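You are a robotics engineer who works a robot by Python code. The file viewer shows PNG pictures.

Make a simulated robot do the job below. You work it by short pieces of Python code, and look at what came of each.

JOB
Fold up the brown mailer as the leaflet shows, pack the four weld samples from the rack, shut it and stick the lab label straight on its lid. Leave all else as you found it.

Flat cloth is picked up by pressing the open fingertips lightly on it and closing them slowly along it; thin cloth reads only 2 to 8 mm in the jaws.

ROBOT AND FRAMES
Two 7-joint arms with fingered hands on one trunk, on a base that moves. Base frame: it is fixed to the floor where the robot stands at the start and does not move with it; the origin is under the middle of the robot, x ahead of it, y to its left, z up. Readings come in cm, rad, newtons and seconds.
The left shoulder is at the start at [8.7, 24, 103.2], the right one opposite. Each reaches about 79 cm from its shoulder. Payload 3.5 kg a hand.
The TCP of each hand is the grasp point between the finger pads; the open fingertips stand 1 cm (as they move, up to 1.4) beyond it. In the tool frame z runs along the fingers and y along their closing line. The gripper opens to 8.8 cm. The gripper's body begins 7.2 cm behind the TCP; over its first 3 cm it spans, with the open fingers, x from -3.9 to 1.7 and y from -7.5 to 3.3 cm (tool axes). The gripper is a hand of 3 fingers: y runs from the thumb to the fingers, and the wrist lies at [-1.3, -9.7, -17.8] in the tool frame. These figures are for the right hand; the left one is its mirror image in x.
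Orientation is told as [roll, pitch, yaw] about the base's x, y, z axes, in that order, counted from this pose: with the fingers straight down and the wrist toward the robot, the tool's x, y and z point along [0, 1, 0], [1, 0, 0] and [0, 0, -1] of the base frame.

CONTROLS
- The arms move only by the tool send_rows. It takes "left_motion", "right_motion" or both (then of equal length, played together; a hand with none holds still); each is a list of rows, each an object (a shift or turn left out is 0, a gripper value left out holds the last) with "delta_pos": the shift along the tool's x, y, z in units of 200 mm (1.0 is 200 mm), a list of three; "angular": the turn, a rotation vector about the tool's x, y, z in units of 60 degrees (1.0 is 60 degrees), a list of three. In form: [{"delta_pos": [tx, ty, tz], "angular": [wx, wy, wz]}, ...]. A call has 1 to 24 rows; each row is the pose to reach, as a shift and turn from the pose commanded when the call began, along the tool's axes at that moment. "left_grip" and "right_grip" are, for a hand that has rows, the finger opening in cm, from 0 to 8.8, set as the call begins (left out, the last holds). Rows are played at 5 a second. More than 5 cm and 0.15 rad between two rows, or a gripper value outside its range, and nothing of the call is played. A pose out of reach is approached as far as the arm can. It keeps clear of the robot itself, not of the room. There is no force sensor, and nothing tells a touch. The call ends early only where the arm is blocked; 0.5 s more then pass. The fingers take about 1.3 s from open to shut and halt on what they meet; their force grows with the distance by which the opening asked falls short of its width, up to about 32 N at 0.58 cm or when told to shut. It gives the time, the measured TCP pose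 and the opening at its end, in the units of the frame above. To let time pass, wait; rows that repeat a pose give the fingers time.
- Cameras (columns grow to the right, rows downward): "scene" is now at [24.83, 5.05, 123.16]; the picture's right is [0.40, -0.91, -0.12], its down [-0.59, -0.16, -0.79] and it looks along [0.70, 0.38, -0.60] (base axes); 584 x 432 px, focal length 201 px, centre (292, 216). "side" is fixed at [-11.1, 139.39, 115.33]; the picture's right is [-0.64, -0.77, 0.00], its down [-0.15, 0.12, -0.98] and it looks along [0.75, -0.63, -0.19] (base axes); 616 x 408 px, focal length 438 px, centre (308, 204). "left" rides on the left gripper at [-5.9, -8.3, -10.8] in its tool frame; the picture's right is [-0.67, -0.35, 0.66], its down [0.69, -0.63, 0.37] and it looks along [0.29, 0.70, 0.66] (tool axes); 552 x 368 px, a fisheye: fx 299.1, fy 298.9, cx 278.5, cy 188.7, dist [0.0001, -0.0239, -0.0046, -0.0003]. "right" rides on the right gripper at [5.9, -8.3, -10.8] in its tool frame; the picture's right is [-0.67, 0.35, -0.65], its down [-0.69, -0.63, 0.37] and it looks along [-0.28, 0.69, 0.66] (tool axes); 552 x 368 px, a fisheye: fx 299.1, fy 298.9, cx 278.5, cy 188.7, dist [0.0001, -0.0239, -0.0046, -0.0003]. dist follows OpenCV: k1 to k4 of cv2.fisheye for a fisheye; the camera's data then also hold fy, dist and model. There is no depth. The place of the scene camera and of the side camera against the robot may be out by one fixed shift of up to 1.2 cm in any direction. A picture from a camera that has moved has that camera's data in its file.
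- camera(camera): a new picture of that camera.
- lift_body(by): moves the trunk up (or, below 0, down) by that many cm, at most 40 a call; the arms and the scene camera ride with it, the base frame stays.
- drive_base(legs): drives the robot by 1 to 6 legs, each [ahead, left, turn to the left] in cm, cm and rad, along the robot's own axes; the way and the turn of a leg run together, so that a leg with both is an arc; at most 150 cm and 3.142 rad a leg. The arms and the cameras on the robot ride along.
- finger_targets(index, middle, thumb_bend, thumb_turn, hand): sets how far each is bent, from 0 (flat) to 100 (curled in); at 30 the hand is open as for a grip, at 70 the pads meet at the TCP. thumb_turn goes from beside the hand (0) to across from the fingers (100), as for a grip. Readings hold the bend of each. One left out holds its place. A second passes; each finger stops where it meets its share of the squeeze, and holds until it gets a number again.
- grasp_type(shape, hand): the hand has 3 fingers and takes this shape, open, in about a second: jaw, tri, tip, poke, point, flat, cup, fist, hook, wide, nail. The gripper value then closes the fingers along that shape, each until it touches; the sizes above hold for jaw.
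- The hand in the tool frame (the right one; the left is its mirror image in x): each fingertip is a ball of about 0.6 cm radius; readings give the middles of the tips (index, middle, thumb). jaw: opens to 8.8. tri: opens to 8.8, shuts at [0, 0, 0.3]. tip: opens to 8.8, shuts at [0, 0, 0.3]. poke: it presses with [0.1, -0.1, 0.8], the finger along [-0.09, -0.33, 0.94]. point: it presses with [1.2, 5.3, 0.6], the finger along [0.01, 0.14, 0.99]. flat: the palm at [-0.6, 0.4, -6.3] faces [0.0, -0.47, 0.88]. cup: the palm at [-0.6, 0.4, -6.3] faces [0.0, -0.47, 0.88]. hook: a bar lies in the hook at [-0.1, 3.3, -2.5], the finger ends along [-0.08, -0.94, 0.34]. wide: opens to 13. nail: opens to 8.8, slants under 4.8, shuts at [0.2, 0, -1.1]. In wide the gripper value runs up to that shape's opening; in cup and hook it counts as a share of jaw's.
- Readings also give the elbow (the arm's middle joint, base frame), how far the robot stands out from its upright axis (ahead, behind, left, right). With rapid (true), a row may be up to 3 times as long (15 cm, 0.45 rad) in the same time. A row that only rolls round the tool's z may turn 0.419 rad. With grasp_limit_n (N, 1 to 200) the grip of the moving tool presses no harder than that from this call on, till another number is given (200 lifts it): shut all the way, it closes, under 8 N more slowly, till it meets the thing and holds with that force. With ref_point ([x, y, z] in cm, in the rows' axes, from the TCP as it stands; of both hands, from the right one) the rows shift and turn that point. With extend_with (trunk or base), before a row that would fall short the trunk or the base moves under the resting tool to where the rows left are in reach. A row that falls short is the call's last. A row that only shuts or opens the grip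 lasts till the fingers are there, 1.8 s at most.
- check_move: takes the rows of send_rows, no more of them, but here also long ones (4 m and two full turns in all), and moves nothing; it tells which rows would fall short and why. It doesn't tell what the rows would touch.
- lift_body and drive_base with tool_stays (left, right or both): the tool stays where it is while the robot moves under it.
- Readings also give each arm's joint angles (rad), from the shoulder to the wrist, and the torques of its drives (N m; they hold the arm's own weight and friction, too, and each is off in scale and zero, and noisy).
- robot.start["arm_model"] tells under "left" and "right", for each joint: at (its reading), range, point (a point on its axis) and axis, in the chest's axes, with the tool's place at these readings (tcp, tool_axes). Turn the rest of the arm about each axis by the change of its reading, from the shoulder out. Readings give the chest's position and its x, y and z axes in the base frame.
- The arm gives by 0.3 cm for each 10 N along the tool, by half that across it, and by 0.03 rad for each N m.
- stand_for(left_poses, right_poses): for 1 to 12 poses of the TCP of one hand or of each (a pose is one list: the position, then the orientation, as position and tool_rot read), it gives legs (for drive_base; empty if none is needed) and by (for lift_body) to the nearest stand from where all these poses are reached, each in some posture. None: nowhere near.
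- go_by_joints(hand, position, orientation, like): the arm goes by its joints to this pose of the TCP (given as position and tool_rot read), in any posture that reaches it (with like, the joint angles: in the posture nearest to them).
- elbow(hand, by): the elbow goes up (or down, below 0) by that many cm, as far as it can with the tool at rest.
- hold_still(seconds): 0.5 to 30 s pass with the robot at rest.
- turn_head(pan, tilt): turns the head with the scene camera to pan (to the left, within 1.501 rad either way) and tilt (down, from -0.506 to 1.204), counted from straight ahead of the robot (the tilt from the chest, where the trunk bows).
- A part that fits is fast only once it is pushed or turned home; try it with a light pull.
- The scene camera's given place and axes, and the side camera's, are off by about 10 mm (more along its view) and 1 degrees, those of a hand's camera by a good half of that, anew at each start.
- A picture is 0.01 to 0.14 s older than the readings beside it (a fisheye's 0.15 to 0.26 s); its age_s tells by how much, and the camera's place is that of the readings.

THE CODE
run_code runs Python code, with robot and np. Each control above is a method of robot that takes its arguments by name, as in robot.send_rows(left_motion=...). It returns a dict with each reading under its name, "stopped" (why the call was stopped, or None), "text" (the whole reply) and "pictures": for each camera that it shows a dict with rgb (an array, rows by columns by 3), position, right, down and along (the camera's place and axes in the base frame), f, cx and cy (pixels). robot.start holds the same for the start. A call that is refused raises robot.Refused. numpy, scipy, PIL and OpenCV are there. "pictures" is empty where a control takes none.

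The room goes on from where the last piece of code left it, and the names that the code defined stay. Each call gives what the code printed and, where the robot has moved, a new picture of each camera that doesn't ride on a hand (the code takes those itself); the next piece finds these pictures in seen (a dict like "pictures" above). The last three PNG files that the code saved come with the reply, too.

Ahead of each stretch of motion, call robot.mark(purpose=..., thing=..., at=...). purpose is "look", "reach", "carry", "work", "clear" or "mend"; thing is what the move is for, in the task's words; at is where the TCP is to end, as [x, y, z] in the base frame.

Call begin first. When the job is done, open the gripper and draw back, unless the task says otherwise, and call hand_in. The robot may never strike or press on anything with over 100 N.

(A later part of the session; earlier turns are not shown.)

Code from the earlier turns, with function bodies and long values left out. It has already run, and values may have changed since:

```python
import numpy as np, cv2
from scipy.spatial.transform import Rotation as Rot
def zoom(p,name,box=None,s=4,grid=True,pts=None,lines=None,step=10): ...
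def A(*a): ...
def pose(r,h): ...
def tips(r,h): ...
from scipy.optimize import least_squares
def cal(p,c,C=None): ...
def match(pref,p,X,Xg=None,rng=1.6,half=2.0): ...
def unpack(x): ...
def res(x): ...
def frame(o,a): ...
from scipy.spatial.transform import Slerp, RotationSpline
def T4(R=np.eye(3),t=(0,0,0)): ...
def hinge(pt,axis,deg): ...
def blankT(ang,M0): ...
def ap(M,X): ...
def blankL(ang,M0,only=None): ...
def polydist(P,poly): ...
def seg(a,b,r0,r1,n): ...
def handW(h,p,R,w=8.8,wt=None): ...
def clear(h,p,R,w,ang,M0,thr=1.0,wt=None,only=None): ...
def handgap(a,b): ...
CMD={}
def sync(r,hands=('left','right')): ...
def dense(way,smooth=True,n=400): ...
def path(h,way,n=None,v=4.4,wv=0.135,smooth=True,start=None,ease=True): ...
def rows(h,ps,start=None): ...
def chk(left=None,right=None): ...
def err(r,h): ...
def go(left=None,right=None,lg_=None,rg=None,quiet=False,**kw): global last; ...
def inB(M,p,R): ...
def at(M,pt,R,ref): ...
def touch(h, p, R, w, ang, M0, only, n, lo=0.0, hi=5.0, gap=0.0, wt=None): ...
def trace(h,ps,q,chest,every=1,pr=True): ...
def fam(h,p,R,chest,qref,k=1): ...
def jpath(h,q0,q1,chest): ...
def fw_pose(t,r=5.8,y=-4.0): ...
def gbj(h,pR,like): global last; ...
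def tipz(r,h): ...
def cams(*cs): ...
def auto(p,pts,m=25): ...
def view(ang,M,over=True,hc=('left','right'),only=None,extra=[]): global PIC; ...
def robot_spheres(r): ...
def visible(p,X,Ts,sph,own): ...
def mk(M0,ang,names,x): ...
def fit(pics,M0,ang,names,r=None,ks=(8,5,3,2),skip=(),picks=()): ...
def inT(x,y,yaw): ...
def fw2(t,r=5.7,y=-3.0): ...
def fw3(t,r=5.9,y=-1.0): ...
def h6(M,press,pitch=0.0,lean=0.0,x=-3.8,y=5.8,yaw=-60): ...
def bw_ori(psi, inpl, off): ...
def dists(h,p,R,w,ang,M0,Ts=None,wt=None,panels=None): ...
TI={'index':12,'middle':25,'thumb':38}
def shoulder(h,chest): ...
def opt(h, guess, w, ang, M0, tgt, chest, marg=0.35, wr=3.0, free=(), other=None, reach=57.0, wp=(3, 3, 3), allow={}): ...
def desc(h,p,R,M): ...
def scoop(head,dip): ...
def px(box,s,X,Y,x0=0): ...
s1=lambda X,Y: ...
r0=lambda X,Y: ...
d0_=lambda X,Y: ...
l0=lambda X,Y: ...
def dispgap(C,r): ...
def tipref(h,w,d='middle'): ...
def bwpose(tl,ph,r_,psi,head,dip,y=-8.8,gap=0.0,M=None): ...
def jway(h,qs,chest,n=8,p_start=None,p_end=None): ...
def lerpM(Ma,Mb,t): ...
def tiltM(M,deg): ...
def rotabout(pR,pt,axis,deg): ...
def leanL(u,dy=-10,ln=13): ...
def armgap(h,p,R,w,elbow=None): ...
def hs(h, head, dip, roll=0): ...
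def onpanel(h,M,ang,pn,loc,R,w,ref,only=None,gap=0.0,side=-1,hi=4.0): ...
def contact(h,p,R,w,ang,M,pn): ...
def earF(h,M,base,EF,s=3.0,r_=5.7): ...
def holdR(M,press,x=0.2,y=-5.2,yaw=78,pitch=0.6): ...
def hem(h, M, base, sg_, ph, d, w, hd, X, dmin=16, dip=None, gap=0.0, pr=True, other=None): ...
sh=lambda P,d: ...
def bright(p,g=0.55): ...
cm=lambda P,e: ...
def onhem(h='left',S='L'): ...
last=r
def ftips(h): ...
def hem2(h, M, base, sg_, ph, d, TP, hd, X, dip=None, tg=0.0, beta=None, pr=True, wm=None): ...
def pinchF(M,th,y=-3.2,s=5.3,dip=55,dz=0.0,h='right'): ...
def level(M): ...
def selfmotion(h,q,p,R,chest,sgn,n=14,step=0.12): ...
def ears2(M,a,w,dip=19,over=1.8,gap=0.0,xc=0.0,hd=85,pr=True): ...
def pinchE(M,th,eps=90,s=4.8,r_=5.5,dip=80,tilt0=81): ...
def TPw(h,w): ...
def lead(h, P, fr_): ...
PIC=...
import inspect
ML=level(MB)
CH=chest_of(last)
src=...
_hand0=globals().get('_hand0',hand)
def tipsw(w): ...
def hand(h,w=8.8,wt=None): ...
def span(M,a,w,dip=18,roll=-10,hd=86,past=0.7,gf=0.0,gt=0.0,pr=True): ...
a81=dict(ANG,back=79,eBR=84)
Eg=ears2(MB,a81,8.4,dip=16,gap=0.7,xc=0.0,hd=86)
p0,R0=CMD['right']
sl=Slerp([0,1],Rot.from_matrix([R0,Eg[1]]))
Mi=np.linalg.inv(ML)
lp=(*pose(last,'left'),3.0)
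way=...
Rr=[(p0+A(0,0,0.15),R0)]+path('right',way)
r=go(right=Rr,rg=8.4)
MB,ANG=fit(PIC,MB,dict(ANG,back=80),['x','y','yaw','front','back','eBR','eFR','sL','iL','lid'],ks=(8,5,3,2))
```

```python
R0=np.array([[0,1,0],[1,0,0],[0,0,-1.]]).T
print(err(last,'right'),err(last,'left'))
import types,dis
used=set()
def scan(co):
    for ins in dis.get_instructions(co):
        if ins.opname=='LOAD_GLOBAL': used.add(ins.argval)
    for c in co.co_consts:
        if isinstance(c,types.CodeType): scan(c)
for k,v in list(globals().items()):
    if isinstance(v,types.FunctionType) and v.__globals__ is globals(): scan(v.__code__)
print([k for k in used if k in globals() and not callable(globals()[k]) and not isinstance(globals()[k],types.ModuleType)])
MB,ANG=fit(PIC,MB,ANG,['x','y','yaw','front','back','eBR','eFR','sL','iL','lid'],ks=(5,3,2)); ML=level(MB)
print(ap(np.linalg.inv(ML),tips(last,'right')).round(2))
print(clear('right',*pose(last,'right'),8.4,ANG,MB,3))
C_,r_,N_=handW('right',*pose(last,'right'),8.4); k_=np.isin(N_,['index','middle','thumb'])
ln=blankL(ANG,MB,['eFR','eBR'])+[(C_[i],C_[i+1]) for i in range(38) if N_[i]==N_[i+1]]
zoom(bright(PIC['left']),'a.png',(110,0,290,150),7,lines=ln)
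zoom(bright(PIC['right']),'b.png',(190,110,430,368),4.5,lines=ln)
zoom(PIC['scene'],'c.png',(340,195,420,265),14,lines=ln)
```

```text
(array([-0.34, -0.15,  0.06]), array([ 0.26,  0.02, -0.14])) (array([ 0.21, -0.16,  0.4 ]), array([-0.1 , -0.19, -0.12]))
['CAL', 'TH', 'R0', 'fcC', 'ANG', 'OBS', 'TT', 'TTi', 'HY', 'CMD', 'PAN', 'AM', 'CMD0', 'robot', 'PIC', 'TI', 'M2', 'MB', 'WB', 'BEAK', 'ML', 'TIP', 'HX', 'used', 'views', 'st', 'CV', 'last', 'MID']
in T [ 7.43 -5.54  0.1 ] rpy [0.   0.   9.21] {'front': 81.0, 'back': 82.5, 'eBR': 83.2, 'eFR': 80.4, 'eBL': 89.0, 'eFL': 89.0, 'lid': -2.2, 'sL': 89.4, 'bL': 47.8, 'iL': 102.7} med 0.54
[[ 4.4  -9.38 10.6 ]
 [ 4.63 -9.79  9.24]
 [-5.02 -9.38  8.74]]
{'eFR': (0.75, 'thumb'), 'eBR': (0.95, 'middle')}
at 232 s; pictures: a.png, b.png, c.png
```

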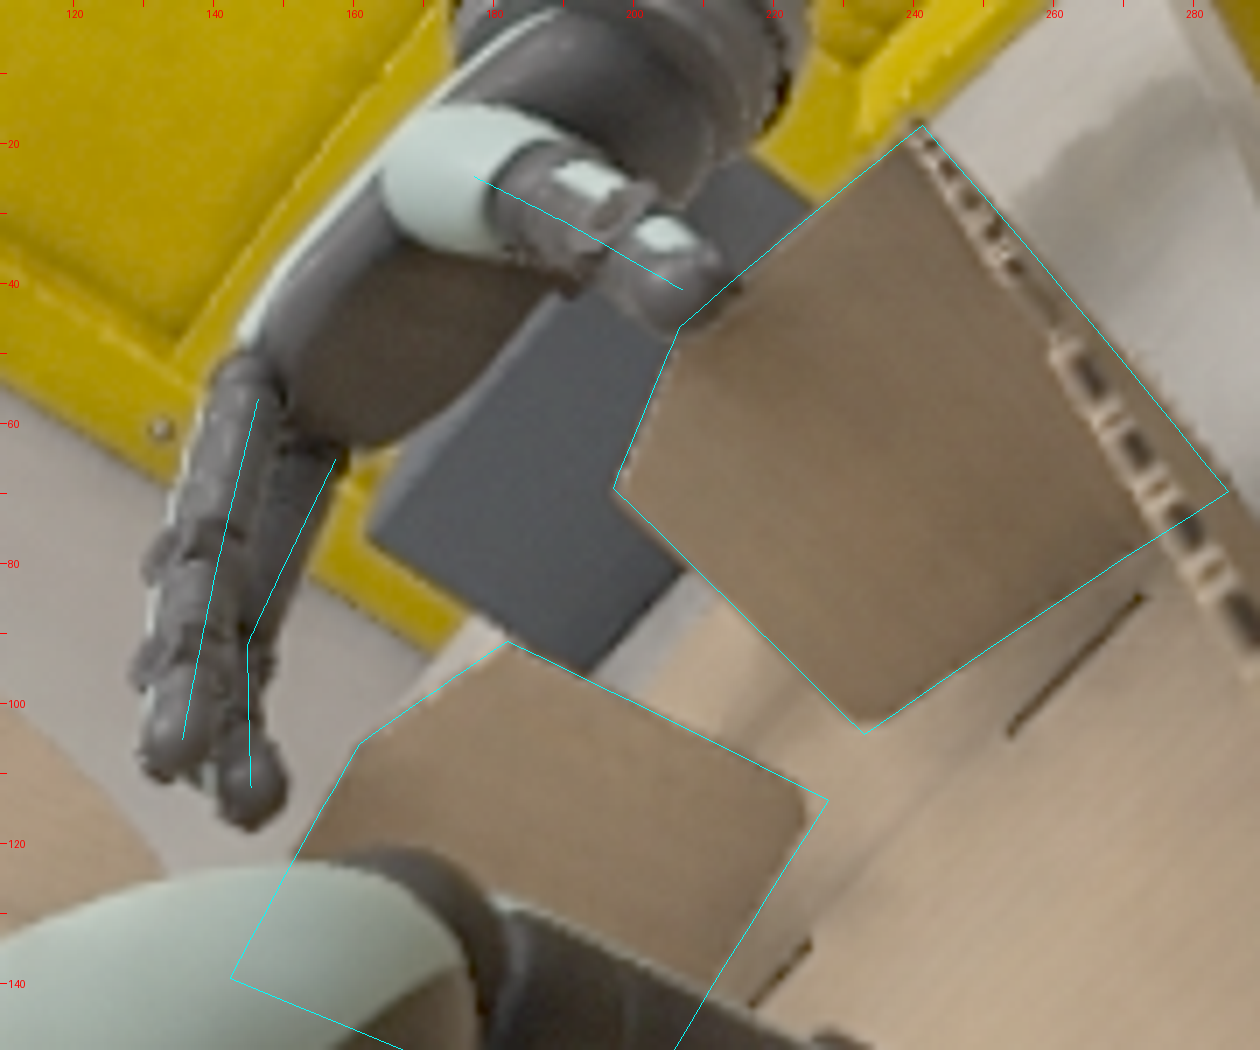

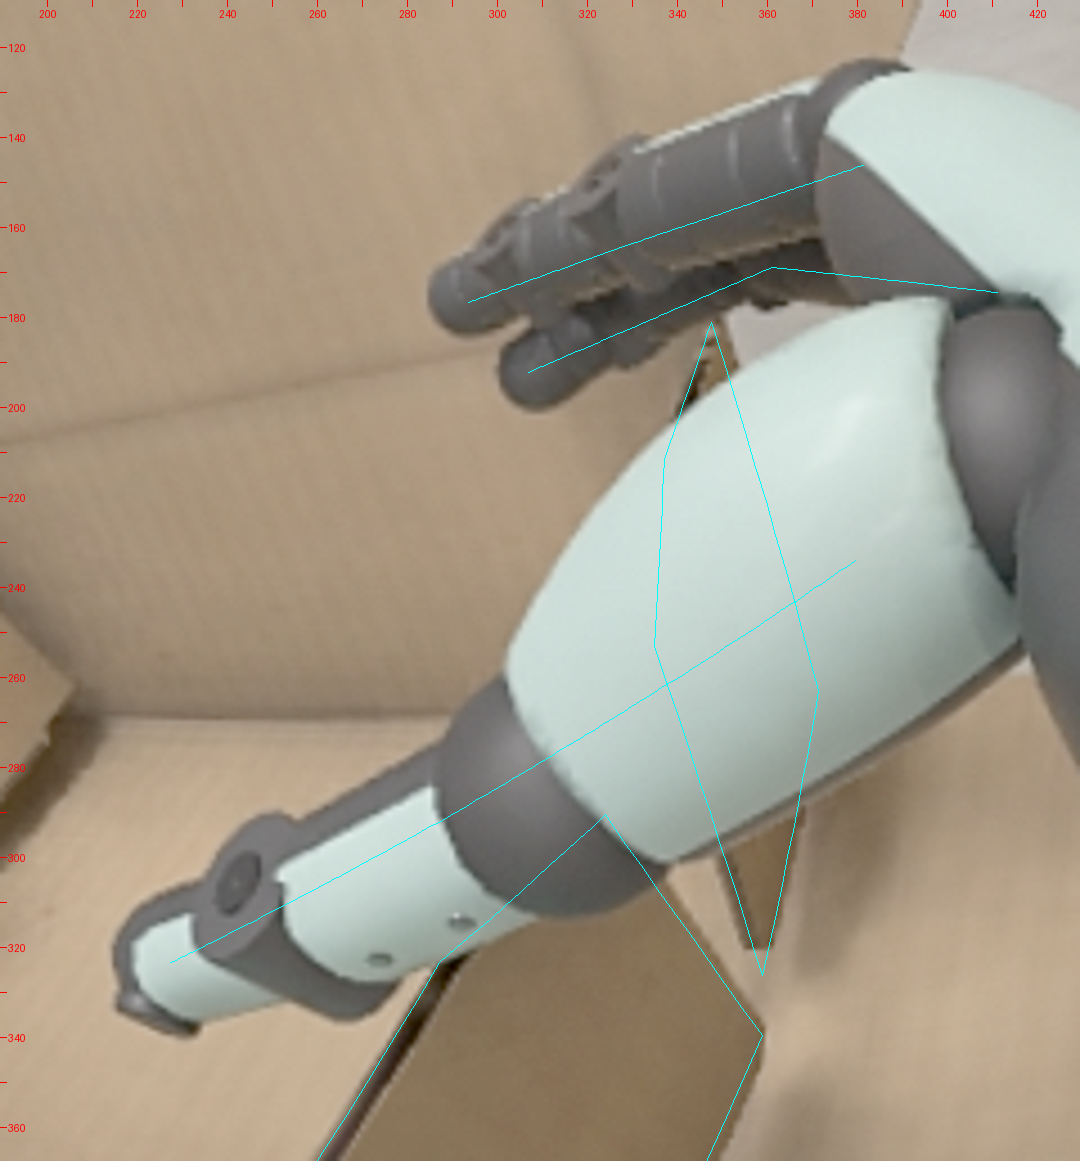

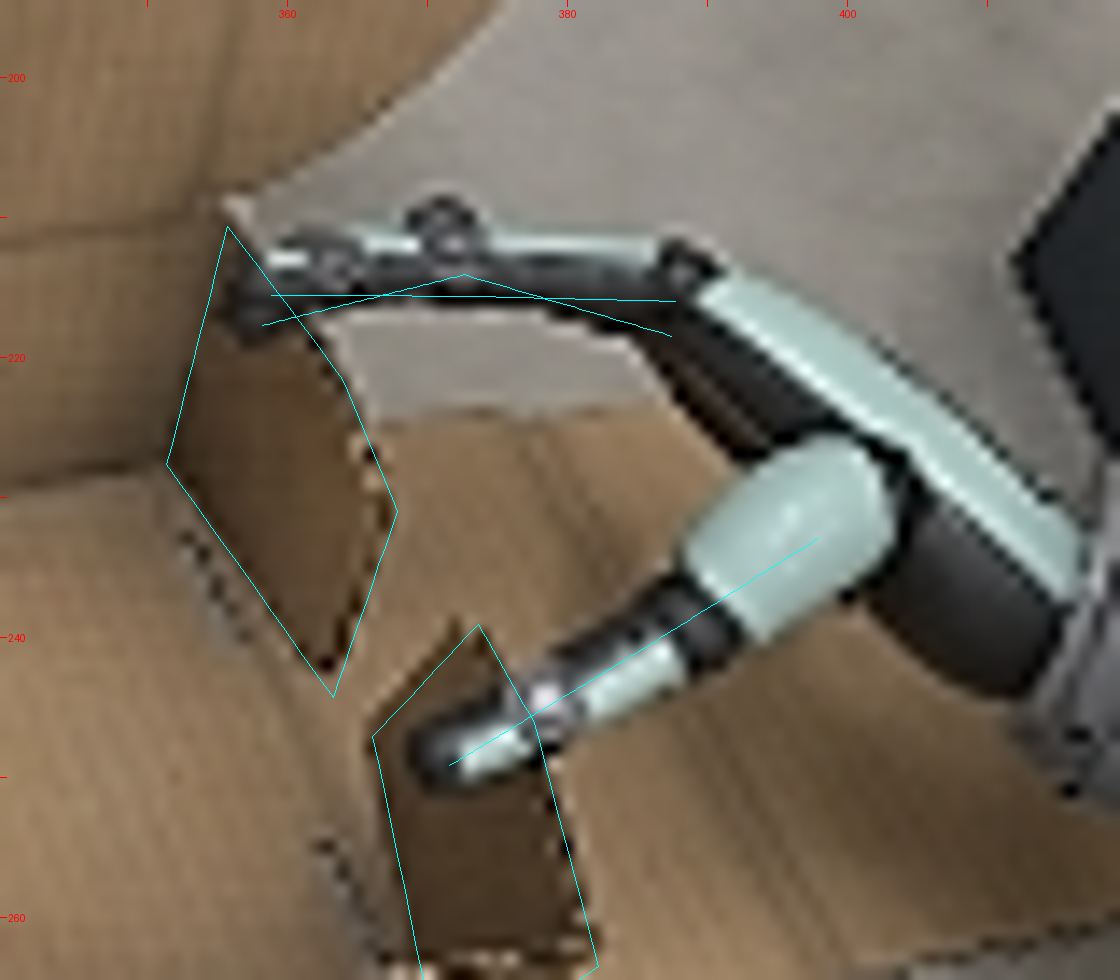

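```python
eR=err(last,'right')[0]
pl,Rl=pose(last,'left')
robot.mark(purpose='work',thing='long walls of the brown mailer, held upright by their ears',at=[float(x) for x in pl])
r=go(left=[(pl-A(0.15,0.1,0.08),CMD['left'][1])],grasp_limit_n=4)
Ea=ears2(MB,ANG,8.4,dip=16,gap=-0.25,xc=0.0,hd=86,over=1.5)
Rr=lead('right',cm(Ea,eR),[(1,.5),(1,.9),(1,1)])
r=go(right=Rr)
print('right err vs static',err(r,'right')[0]-eR, r['right_joint torques'])
PIC=cams('scene','side','left','right')
MB,ANG=fit(PIC,MB,ANG,['x','y','yaw','front','back','eBR','eFR','sL','iL','lid'],ks=(5,3,2)); ML=level(MB)
def handlines(h,w):
    C_,r_,N_=handW(h,*pose(last,h),w); return [(C_[i],C_[i+1]) for i in range(38) if N_[i]==N_[i+1]]
print(clear('right',*pose(last,'right'),8.4,ANG,MB,3))
zoom(bright(PIC['left']),'a.png',(110,0,350,220),5)
zoom(bright(PIC['right']),'b.png',(40,110,430,368),3.3)
zoom(PIC['scene'],'c.png',(260,195,420,290),8)
```

```text
left t 232.9 err [ 0.29 -0.08  0.23] [ 0.09  0.05 -0.01] w 3.03 q [2.053, 0.59, -2.33, 2.1, 2.658, 0.386, -0.983] tips [[-0.5, 2.14, 0.31], [0.88, 2.31, 0.15], [-0.08, -1.81, 0.19]]
z 8.32 roll 7.6 [('thumb', 's 8.1 r 4.6', 'tip past 2.0'), ('middle', 's 8.0 r 3.7', 'tip past 1.4')] {'eFR': (-0.25, 'thumb'), 'eBR': (-0.25, 'middle')} disp 4.1
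right t 234.0 err [-0.26 -0.03 -0.02] [-0.23  0.24 -0.09] w 7.88 q [0.127, 0.344, 0.208, 1.819, 2.011, -1.368, 0.496] tips [[0.52, 4.77, 0.35], [-0.92, 4.81, 0.34], [0.15, -4.8, 0.24]]
right err vs static [ 0.07  0.12 -0.08] [4.69, 3.8, 1.57, 3.22, -0.1, -0.26, -0.29]
in T [ 7.4  -5.48  0.1 ] rpy [0.   0.   9.15] {'front': 81.2, 'back': 82.4, 'eBR': 83.1, 'eFR': 79.3, 'eBL': 89.0, 'eFL': 89.0, 'lid': -2.2, 'sL': 89.4, 'bL': 47.8, 'iL': 101.6} med 0.55
{'back': (2.79, 'middle'), 'lid': (2.81, 'middle'), 'eFR': (-0.26, 'thumb'), 'eBR': (-0.34, 'middle'), 'dR': (2.85, 'middle')}
at 234 s; pictures: scene, side, a.png, b.png, c.png
```

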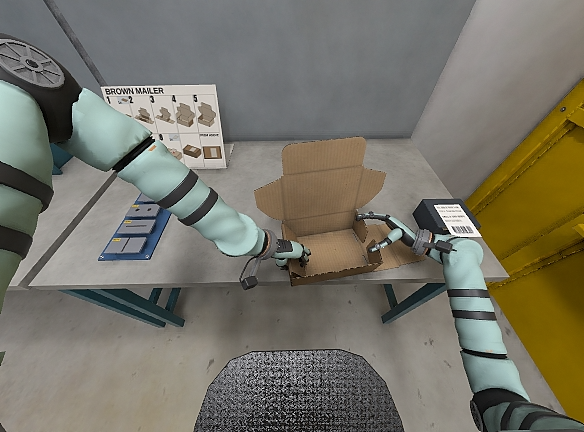

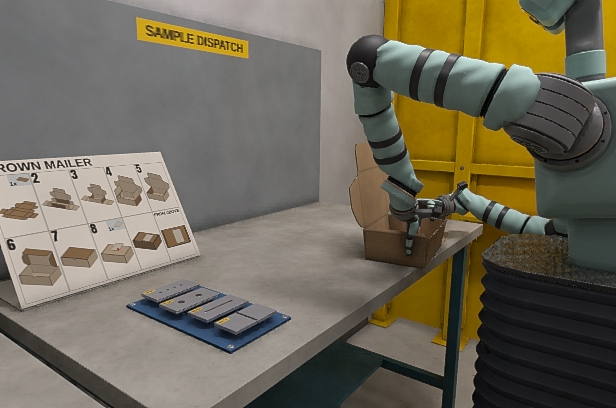

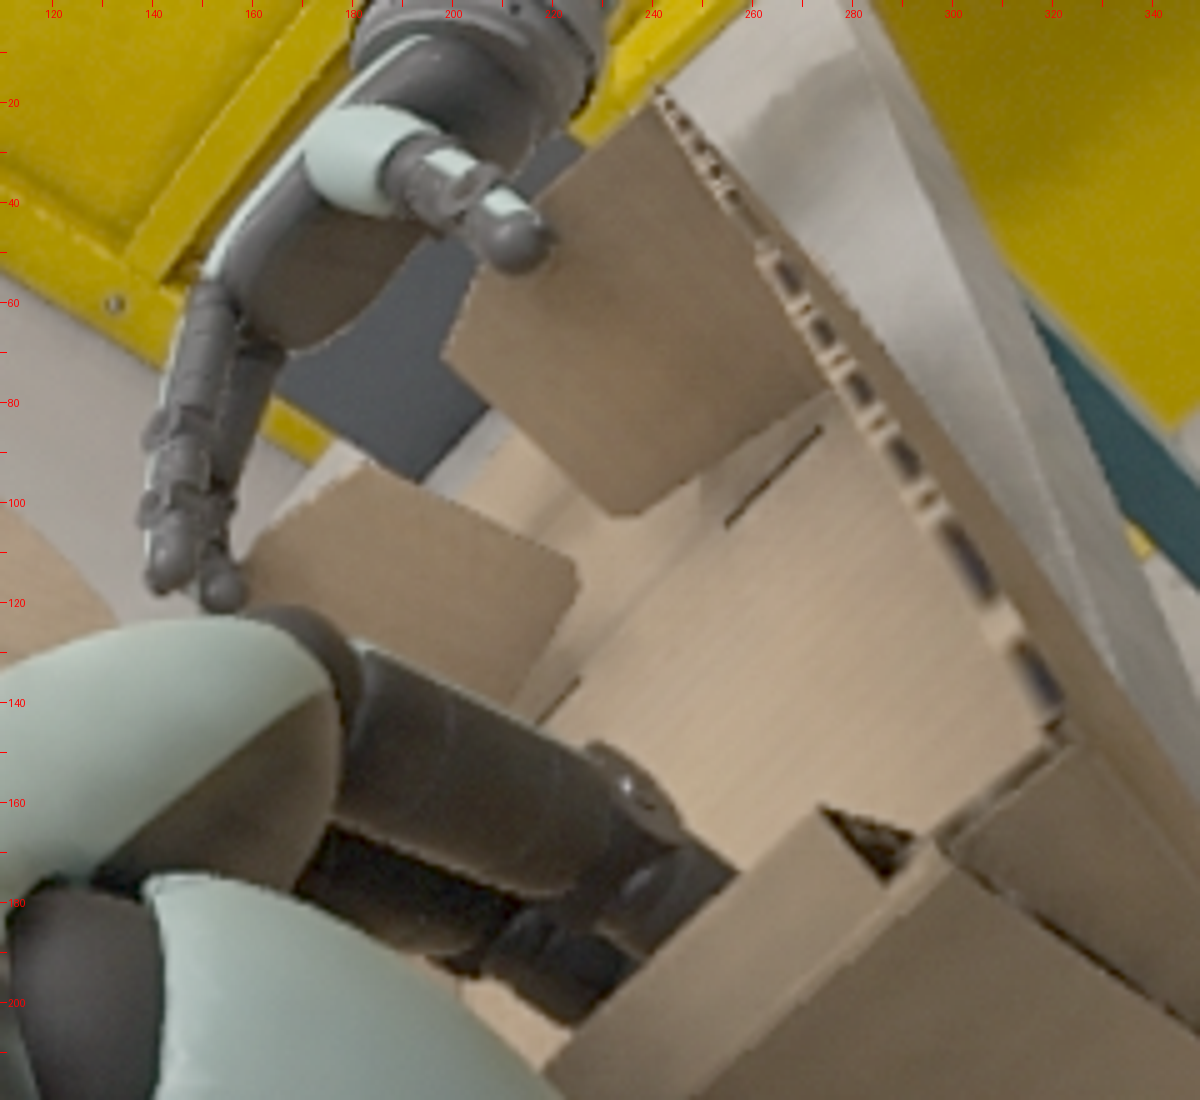

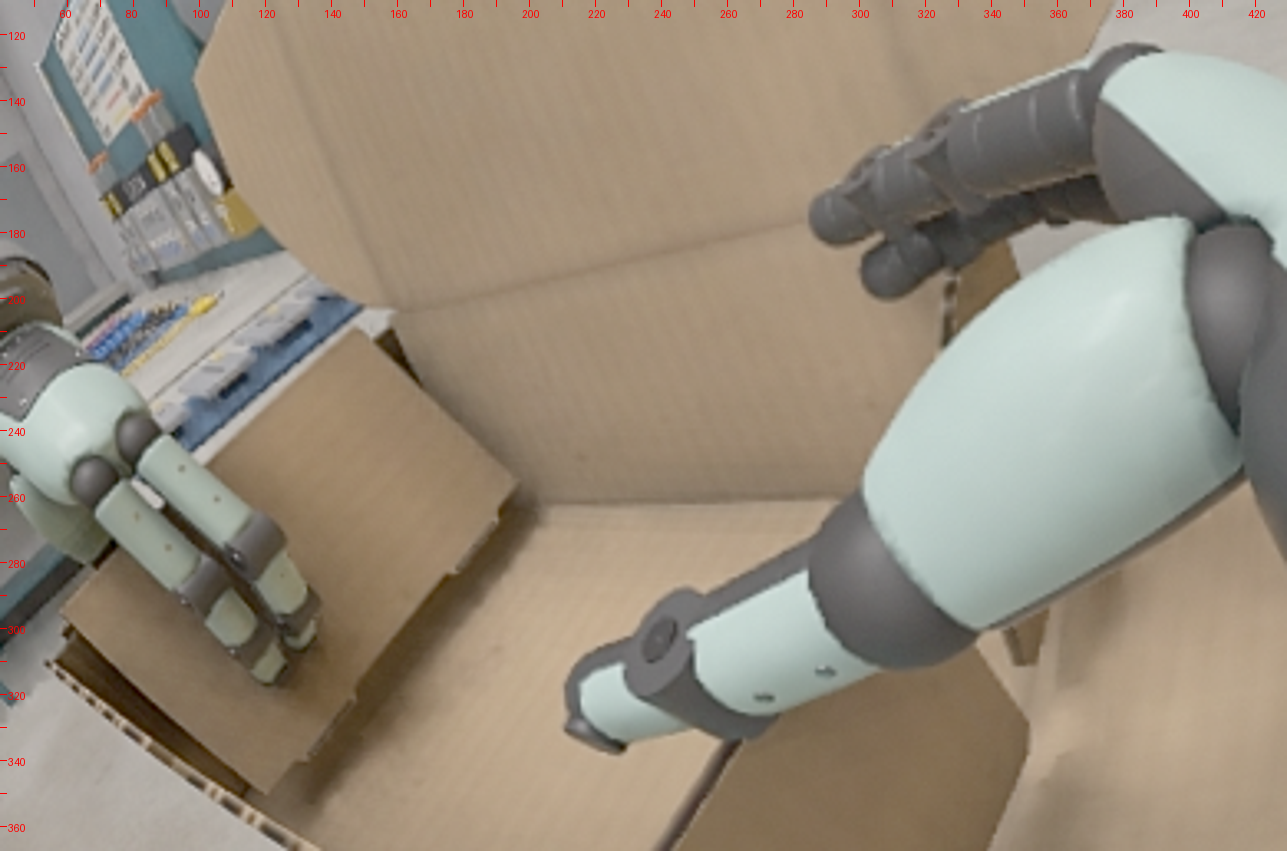

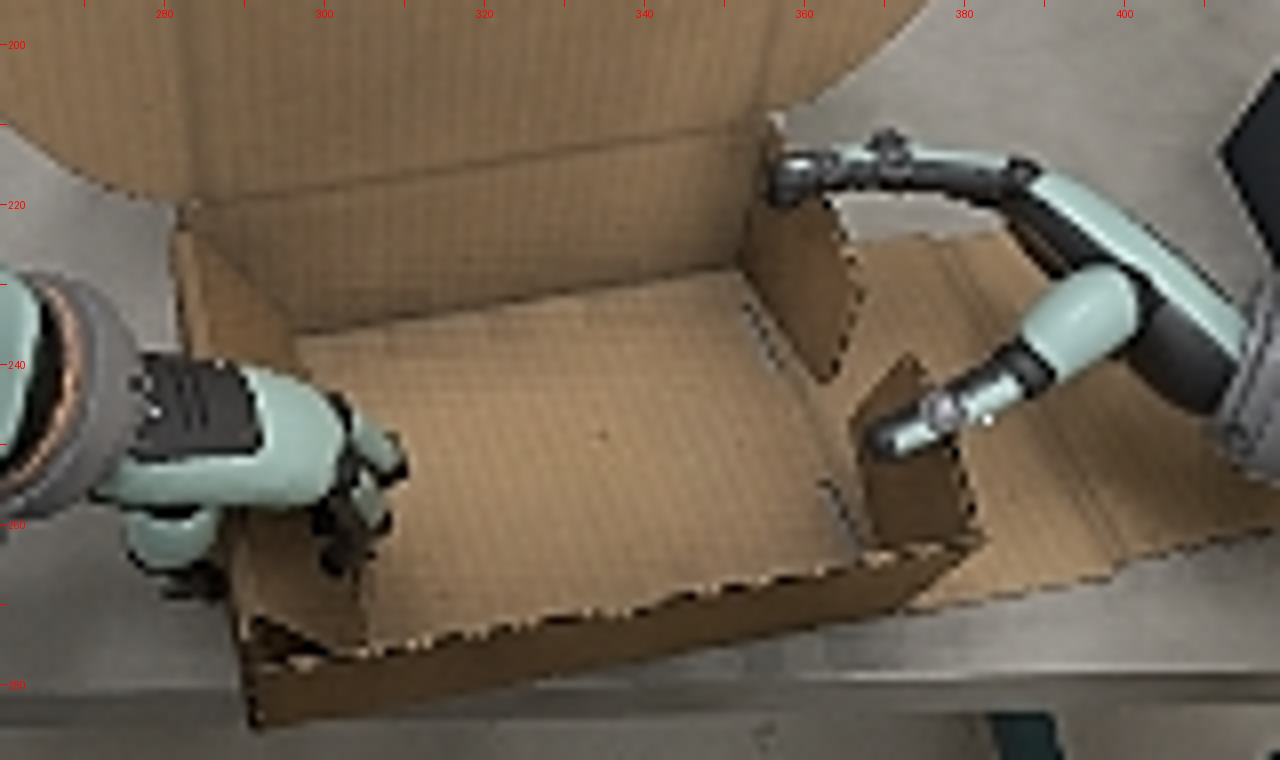

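```python
def ears3(M,a,w,gt,gf,dip=16,over=1.5,xc=0.0,hd=86):
    def ps(x): return at(M,A(xc,-11.2+over,x[0]),hs('right',hd,dip,x[1]),A(0,0,0.3))
    def rs(x):
        D,C,r,N=dists('right',*ps(x),w,a,M,panels=['eFR','eBR']); return [D['eFR'].min(),D['eBR'].min()]
    x=least_squares(rs,[9.6,8.]).x; x2=x+A(-(gt+gf)/2,-np.degrees((gf-gt)/(w+0.8)),0)[:2]; print(x,x2); return ps(x2)
E1=ears3(MB,ANG,8.4,0.35,0.62)
E2=ears3(MB,dict(ANG,front=89.5,back=89.5),6.4,0.4,0.62)
print(ap(np.linalg.inv(ML),pose(last,'right')[0]),ap(np.linalg.inv(ML),E1[0]),ap(np.linalg.inv(ML),E2[0]))
r=go(right=[cm(E1,eR)])
print(err(r,'right')[0]-eR,r['right_joint torques'])
```

```text
[8.57 7.7 ] [8.08 6.02]
[8.17 9.46] [7.66 7.71]
[ 0.13 -9.96  8.32] [-0.02 -9.99  8.17] [-0.02 -9.99  7.74]
right t 234.7 err [-0.25 -0.05  0.19] [-0.06 -0.33 -0.11] w 7.65 q [0.124, 0.346, 0.204, 1.826, 1.995, -1.36, 0.517] tips [[0.52, 4.77, 0.35], [-0.81, 4.89, 0.3], [0.13, -4.68, 0.14]]
[0.09 0.1  0.13] [3.32, 3.38, 1.24, 2.36, -0.58, -0.69, -0.32]
at 235 s; pictures: scene, side
```

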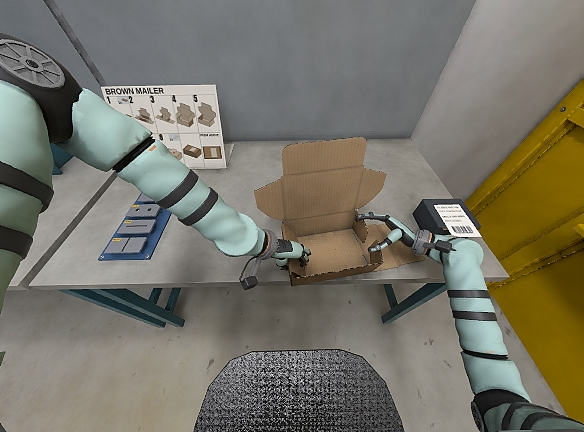

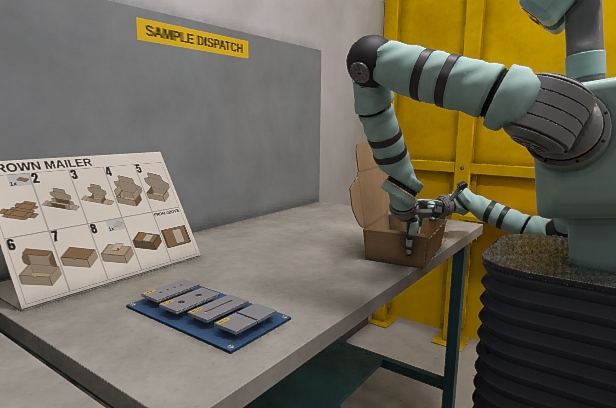

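```python
r=go(right=lead('right',cm(E2,eR),[(1,.9),(1,1)]),rg=6.2)
print(err(r,'right')[0]-eR,r['right_joint torques'],r['left_gripper_width'],r['left_fingertips'])
PIC=cams('scene','side','left','right')
MB,ANG=fit(PIC,MB,dict(ANG,front=85,back=86),['x','y','yaw','front','back','eBR','eFR','sL','bL','iL','lid'],ks=(8,5,3,2)); ML=level(MB)
zoom(bright(PIC['left']),'a.png',(90,0,420,368),3.3)
zoom(bright(PIC['right']),'b.png',(40,110,430,368),3.3)
zoom(PIC['scene'],'c.png',(260,195,420,290),8,lines=blankL(ANG,MB))
```

```text
right t 237.9 err [-0.18 -0.13  0.12] [ 0.27 -0.25 -0.2 ] w 4.6 q [0.124, 0.332, 0.211, 1.801, 2.021, -1.368, 0.461] tips [[0.47, 2.63, 0.33], [-0.71, 3.65, 0.27], [0.09, -2.43, 0.16]]
[0.16 0.02 0.06] [3.9, 2.89, 1.42, 2.4, -0.25, -0.32, -0.16] 2.97 [[-0.5, 2.14, 0.31], [0.9, 2.28, 0.31], [-0.02, -1.94, 0.2]]
in T [ 7.43 -5.51  0.1 ] rpy [0.   0.   8.98] {'front': 81.7, 'back': 89.3, 'eBR': 89.2, 'eFR': 60.5, 'eBL': 89.0, 'eFL': 89.0, 'lid': 0.7, 'sL': 89.0, 'bL': 59.3, 'iL': 90.1} med 0.55
at 239 s; pictures: scene, side, a.png, b.png, c.png
```

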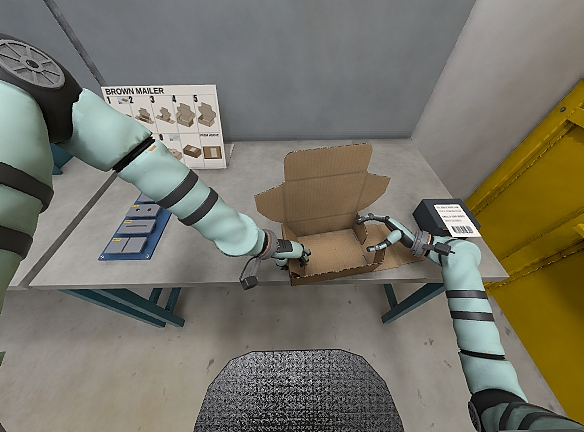

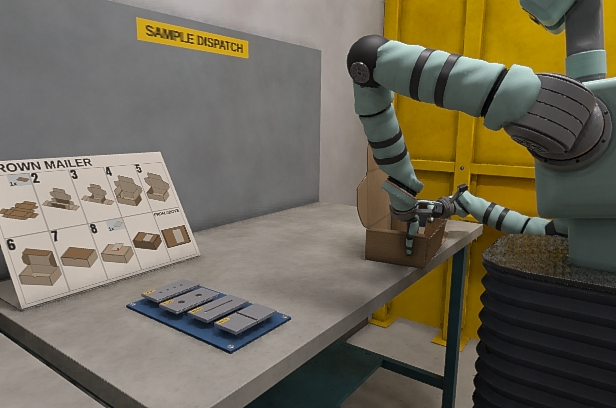

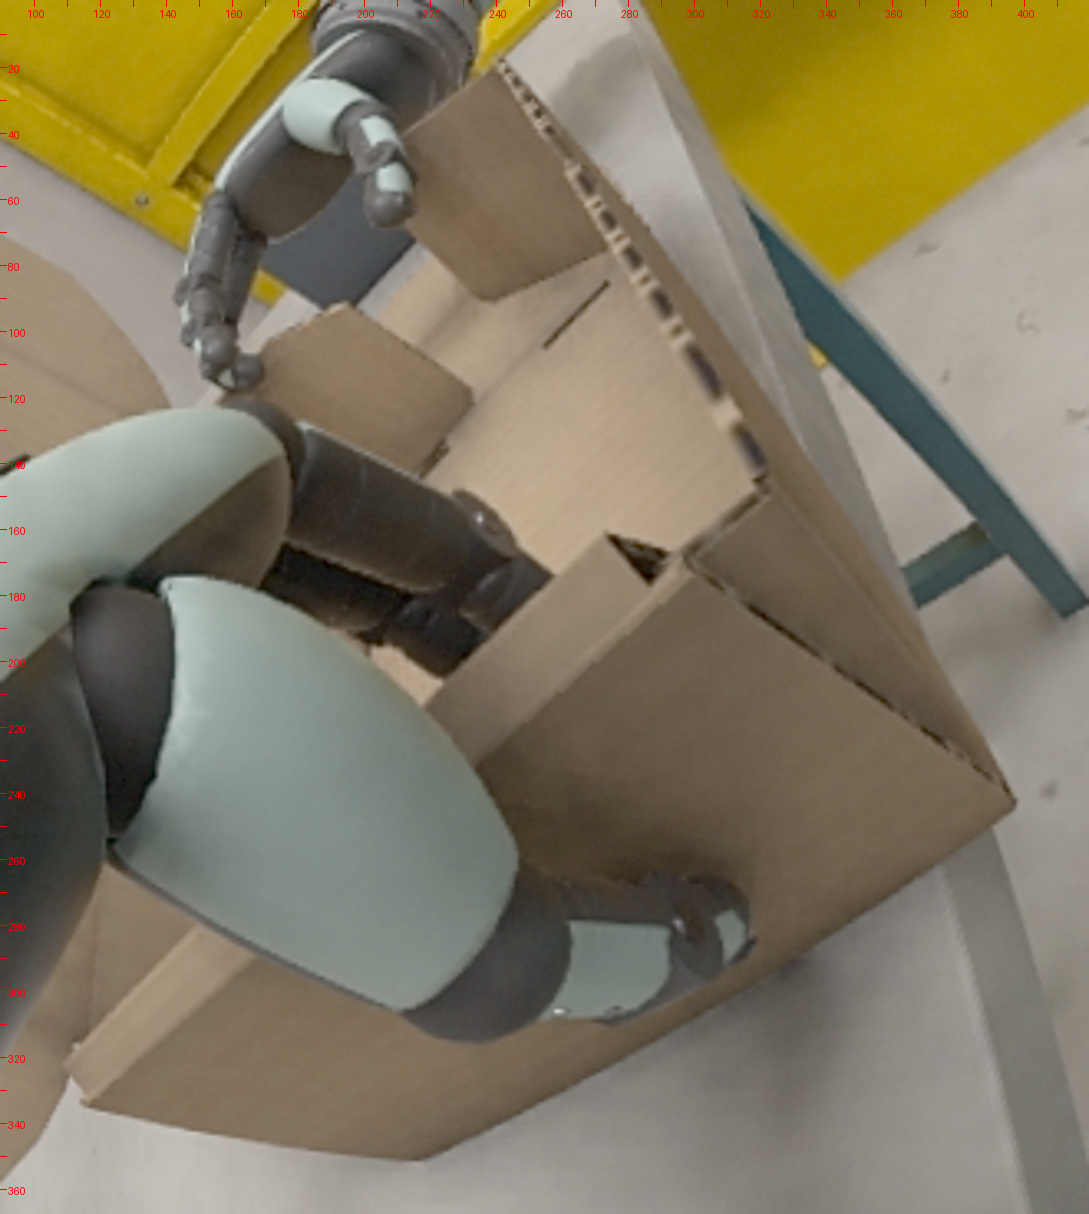

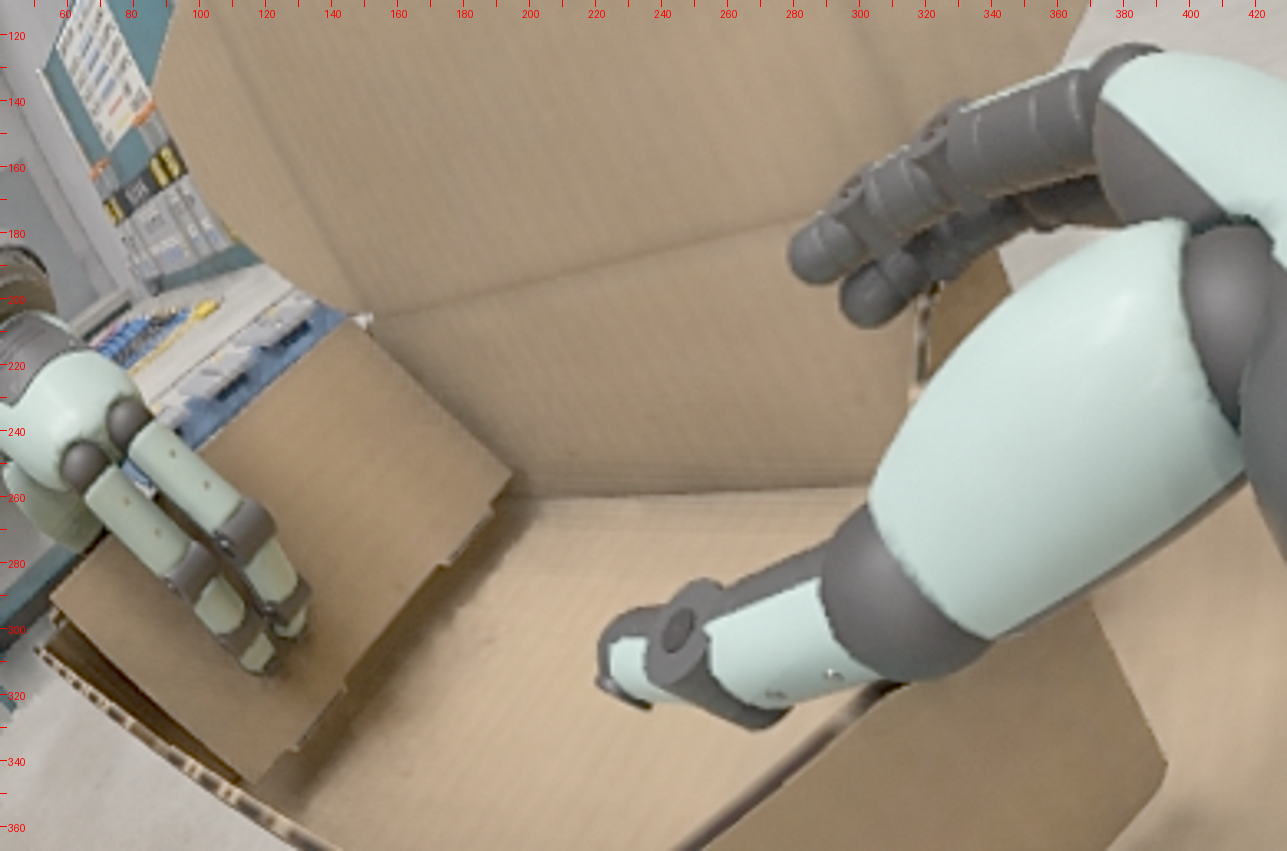

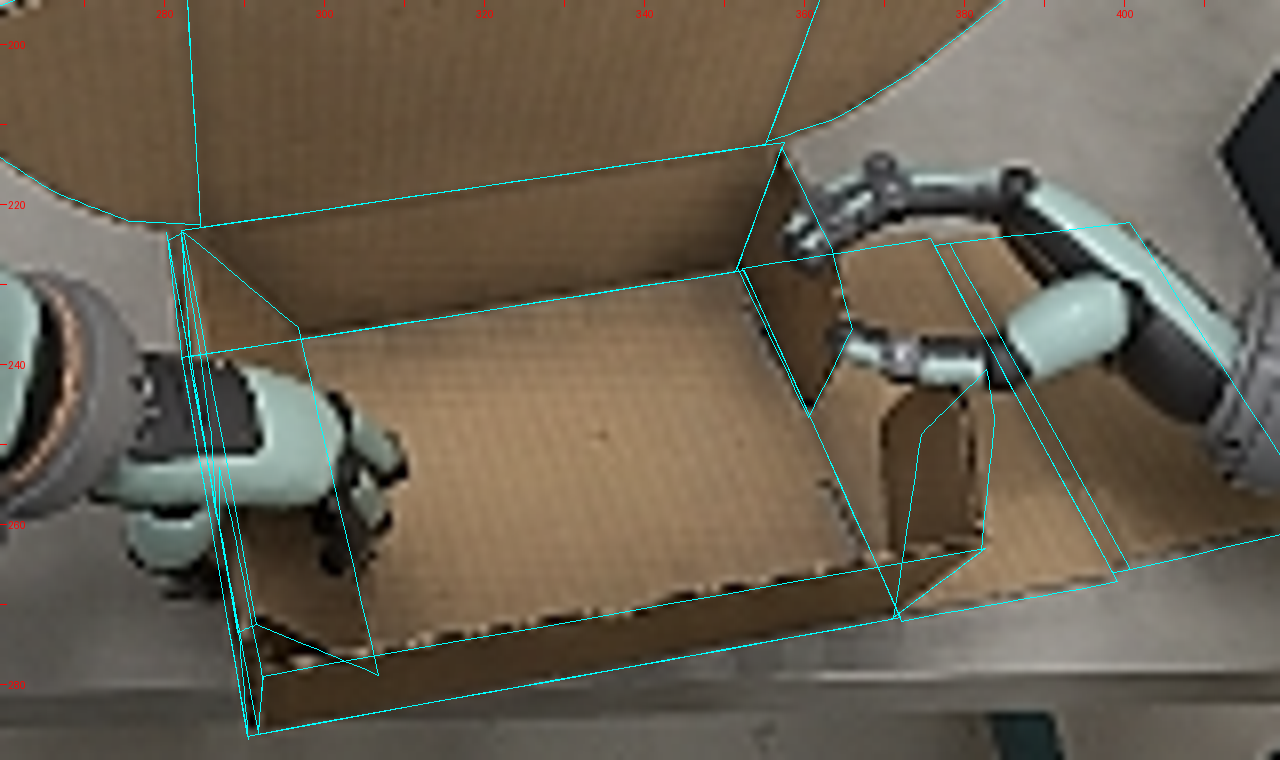

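```python
ANG['eFR']=67
def span2(M,a,w,dip=14,hd=92,past=1.3,zt=6.4,gt=0.0,gf=0.0,pr=True):
    tp=tipsw(w)
    def ps(x): return at(M,A(x[0],-11.15+past,x[1]),hs('right',hd,dip,x[2]),tp[1])
    def rs(x):
        P=ps(x); D,C,r,N=dists('right',*P,w,a,M,panels=['eFR','front','eBR']); k=N=='thumb'
        return [min(D['eFR'][k].min(),D['front'][k].min())-gt,D['eBR'][N=='middle'].min()-gf,ap(np.linalg.inv(M),C[TI['thumb']])[2]-zt]
    x=least_squares(rs,[3.5,8.6,12]).x; P=ps(x)
    if pr:
        C,r,N=handW('right',*P,w); L=ap(np.linalg.inv(blankT(a,M)['eBR']),C[N=='middle']); i=np.abs(L[:,2]).argmin()
        print('roll %.1f'%x[2],'tcp',ap(np.linalg.inv(M),P[0]).round(2),'tips',ap(np.linalg.inv(M),tp@P[1].T+P[0]).round(1).tolist(),'middle r %.1f'%(-L[i,1]-11.05),clear('right',*P,w,a,M,1.2),'disp %.1f'%armgap('right',*P,w))
    return P
for hd in (90,94):
    for fb,bb,w in ((81.5,82.5,13),(85,86,12),(89,89.5,11)):
        P=span2(MB,dict(ANG,front=fb,back=bb,eBR=85),w,hd=hd)
print(last['right_bend'])
```

```text
roll 12.0 tcp [-3.04 -8.94  7.58] tips [[3.8, -9.6, 9.8], [4.3, -9.9, 8.5], [-10.0, -10.4, 6.4]] middle r 5.0 {'front': (0.0, 'thumb'), 'eFR': (0.0, 'thumb'), 'eBR': (0.0, 'middle')} disp 5.1
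roll 12.0 tcp [-2.89 -9.35  7.57] tips [[3.5, -9.6, 9.6], [3.9, -9.9, 8.3], [-9.4, -10.4, 6.4]] middle r 4.7 {'front': (0.0, 'thumb'), 'eFR': (0.0, 'thumb'), 'eBR': (-0.0, 'middle')} disp 4.7
roll 11.9 tcp [-2.79 -9.69  7.53] tips [[3.1, -9.6, 9.3], [3.5, -9.9, 8.0], [-8.8, -10.4, 6.4]] middle r 4.3 {'front': (-0.0, 'thumb'), 'eFR': (-0.0, 'thumb'), 'eBR': (0.0, 'middle')} disp 4.5
roll 11.9 tcp [-2.14 -9.45  7.57] tips [[4.8, -9.7, 9.8], [5.2, -9.8, 8.5], [-9.0, -11.4, 6.4]] middle r 3.9 {'front': (0.0, 'thumb'), 'eFR': (0.0, 'thumb'), 'eBR': (0.0, 'middle')} disp 2.6
roll 12.1 tcp [-2.23 -9.83  7.58] tips [[4.1, -9.7, 9.6], [4.6, -9.8, 8.3], [-8.6, -11.3, 6.4]] middle r 3.7 {'front': (0.0, 'thumb'), 'eFR': (0.0, 'thumb'), 'eBR': (0.0, 'middle')} disp 2.6
roll 12.1 tcp [ -2.28 -10.13   7.56] tips [[3.6, -9.7, 9.4], [4.0, -9.8, 8.1], [-8.2, -11.2, 6.4]] middle r 3.7 {'front': (0.0, 'thumb'), 'eFR': (0.0, 'thumb'), 'eBR': (0.0, 'middle')} disp 2.5
[50.0, 43.0, 50.0, 99.0]
at 239 s; pictures: none, as the robot has not moved
```

```python
W0=span2(MB,dict(ANG,front=81.5,back=82.5,eBR=85),13,hd=90,gt=0.25)
W0up=sh(W0,A(0,0,2.5))
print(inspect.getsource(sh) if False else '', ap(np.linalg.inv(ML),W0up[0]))
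robot.mark(purpose='mend',thing='front wall of the brown mailer, which the thumb slid off',at=[float(x) for x in W0up[0]])
r=go(right=lead('right',cm(W0up,eR),[(0.1,.6),(.6,.95),(1,1)]))
last=robot.grasp_type(shape='wide',hand='right')
print(last['right_fingertips'],last['right_gripper_width'],last['right_bend'],err(last,'right'),last['stopped'])
WT=np.array(last['right_fingertips'])
PIC=cams('scene','side','left','right')
MB,ANG=fit(PIC,MB,dict(ANG,front=81,back=83,eFR=72,eBR=85),['x','y','yaw','front','back','eBR','eFR','sL','iL','lid'],ks=(8,5,3,2)); ML=level(MB)
ln=blankL(ANG,MB,['eFR','eBR','front'])+handlines('right',13)
zoom(bright(PIC['left']),'a.png',(90,0,330,200),5,lines=ln)
zoom(bright(PIC['right']),'b.png',(40,90,430,368),3.3,lines=ln)
zoom(PIC['scene'],'c.png',(260,195,420,290),8,lines=ln)
```

```text
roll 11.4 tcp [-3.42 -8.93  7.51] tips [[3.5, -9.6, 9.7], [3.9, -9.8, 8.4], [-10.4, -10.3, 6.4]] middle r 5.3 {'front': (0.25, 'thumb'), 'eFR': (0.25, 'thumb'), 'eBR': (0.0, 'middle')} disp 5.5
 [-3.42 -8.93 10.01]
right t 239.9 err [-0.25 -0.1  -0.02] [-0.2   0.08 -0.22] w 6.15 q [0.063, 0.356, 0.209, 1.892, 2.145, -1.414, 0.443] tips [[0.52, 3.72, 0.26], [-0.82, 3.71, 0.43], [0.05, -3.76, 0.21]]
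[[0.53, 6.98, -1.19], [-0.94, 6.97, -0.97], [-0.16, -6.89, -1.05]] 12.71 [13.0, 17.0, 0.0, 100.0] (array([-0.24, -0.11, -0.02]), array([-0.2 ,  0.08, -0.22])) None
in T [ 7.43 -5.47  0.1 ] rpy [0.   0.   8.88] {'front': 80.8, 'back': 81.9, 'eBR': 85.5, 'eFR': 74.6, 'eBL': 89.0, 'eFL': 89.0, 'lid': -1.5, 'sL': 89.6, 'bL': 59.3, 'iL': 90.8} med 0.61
at 241 s; pictures: scene, side, a.png, b.png, c.png
```

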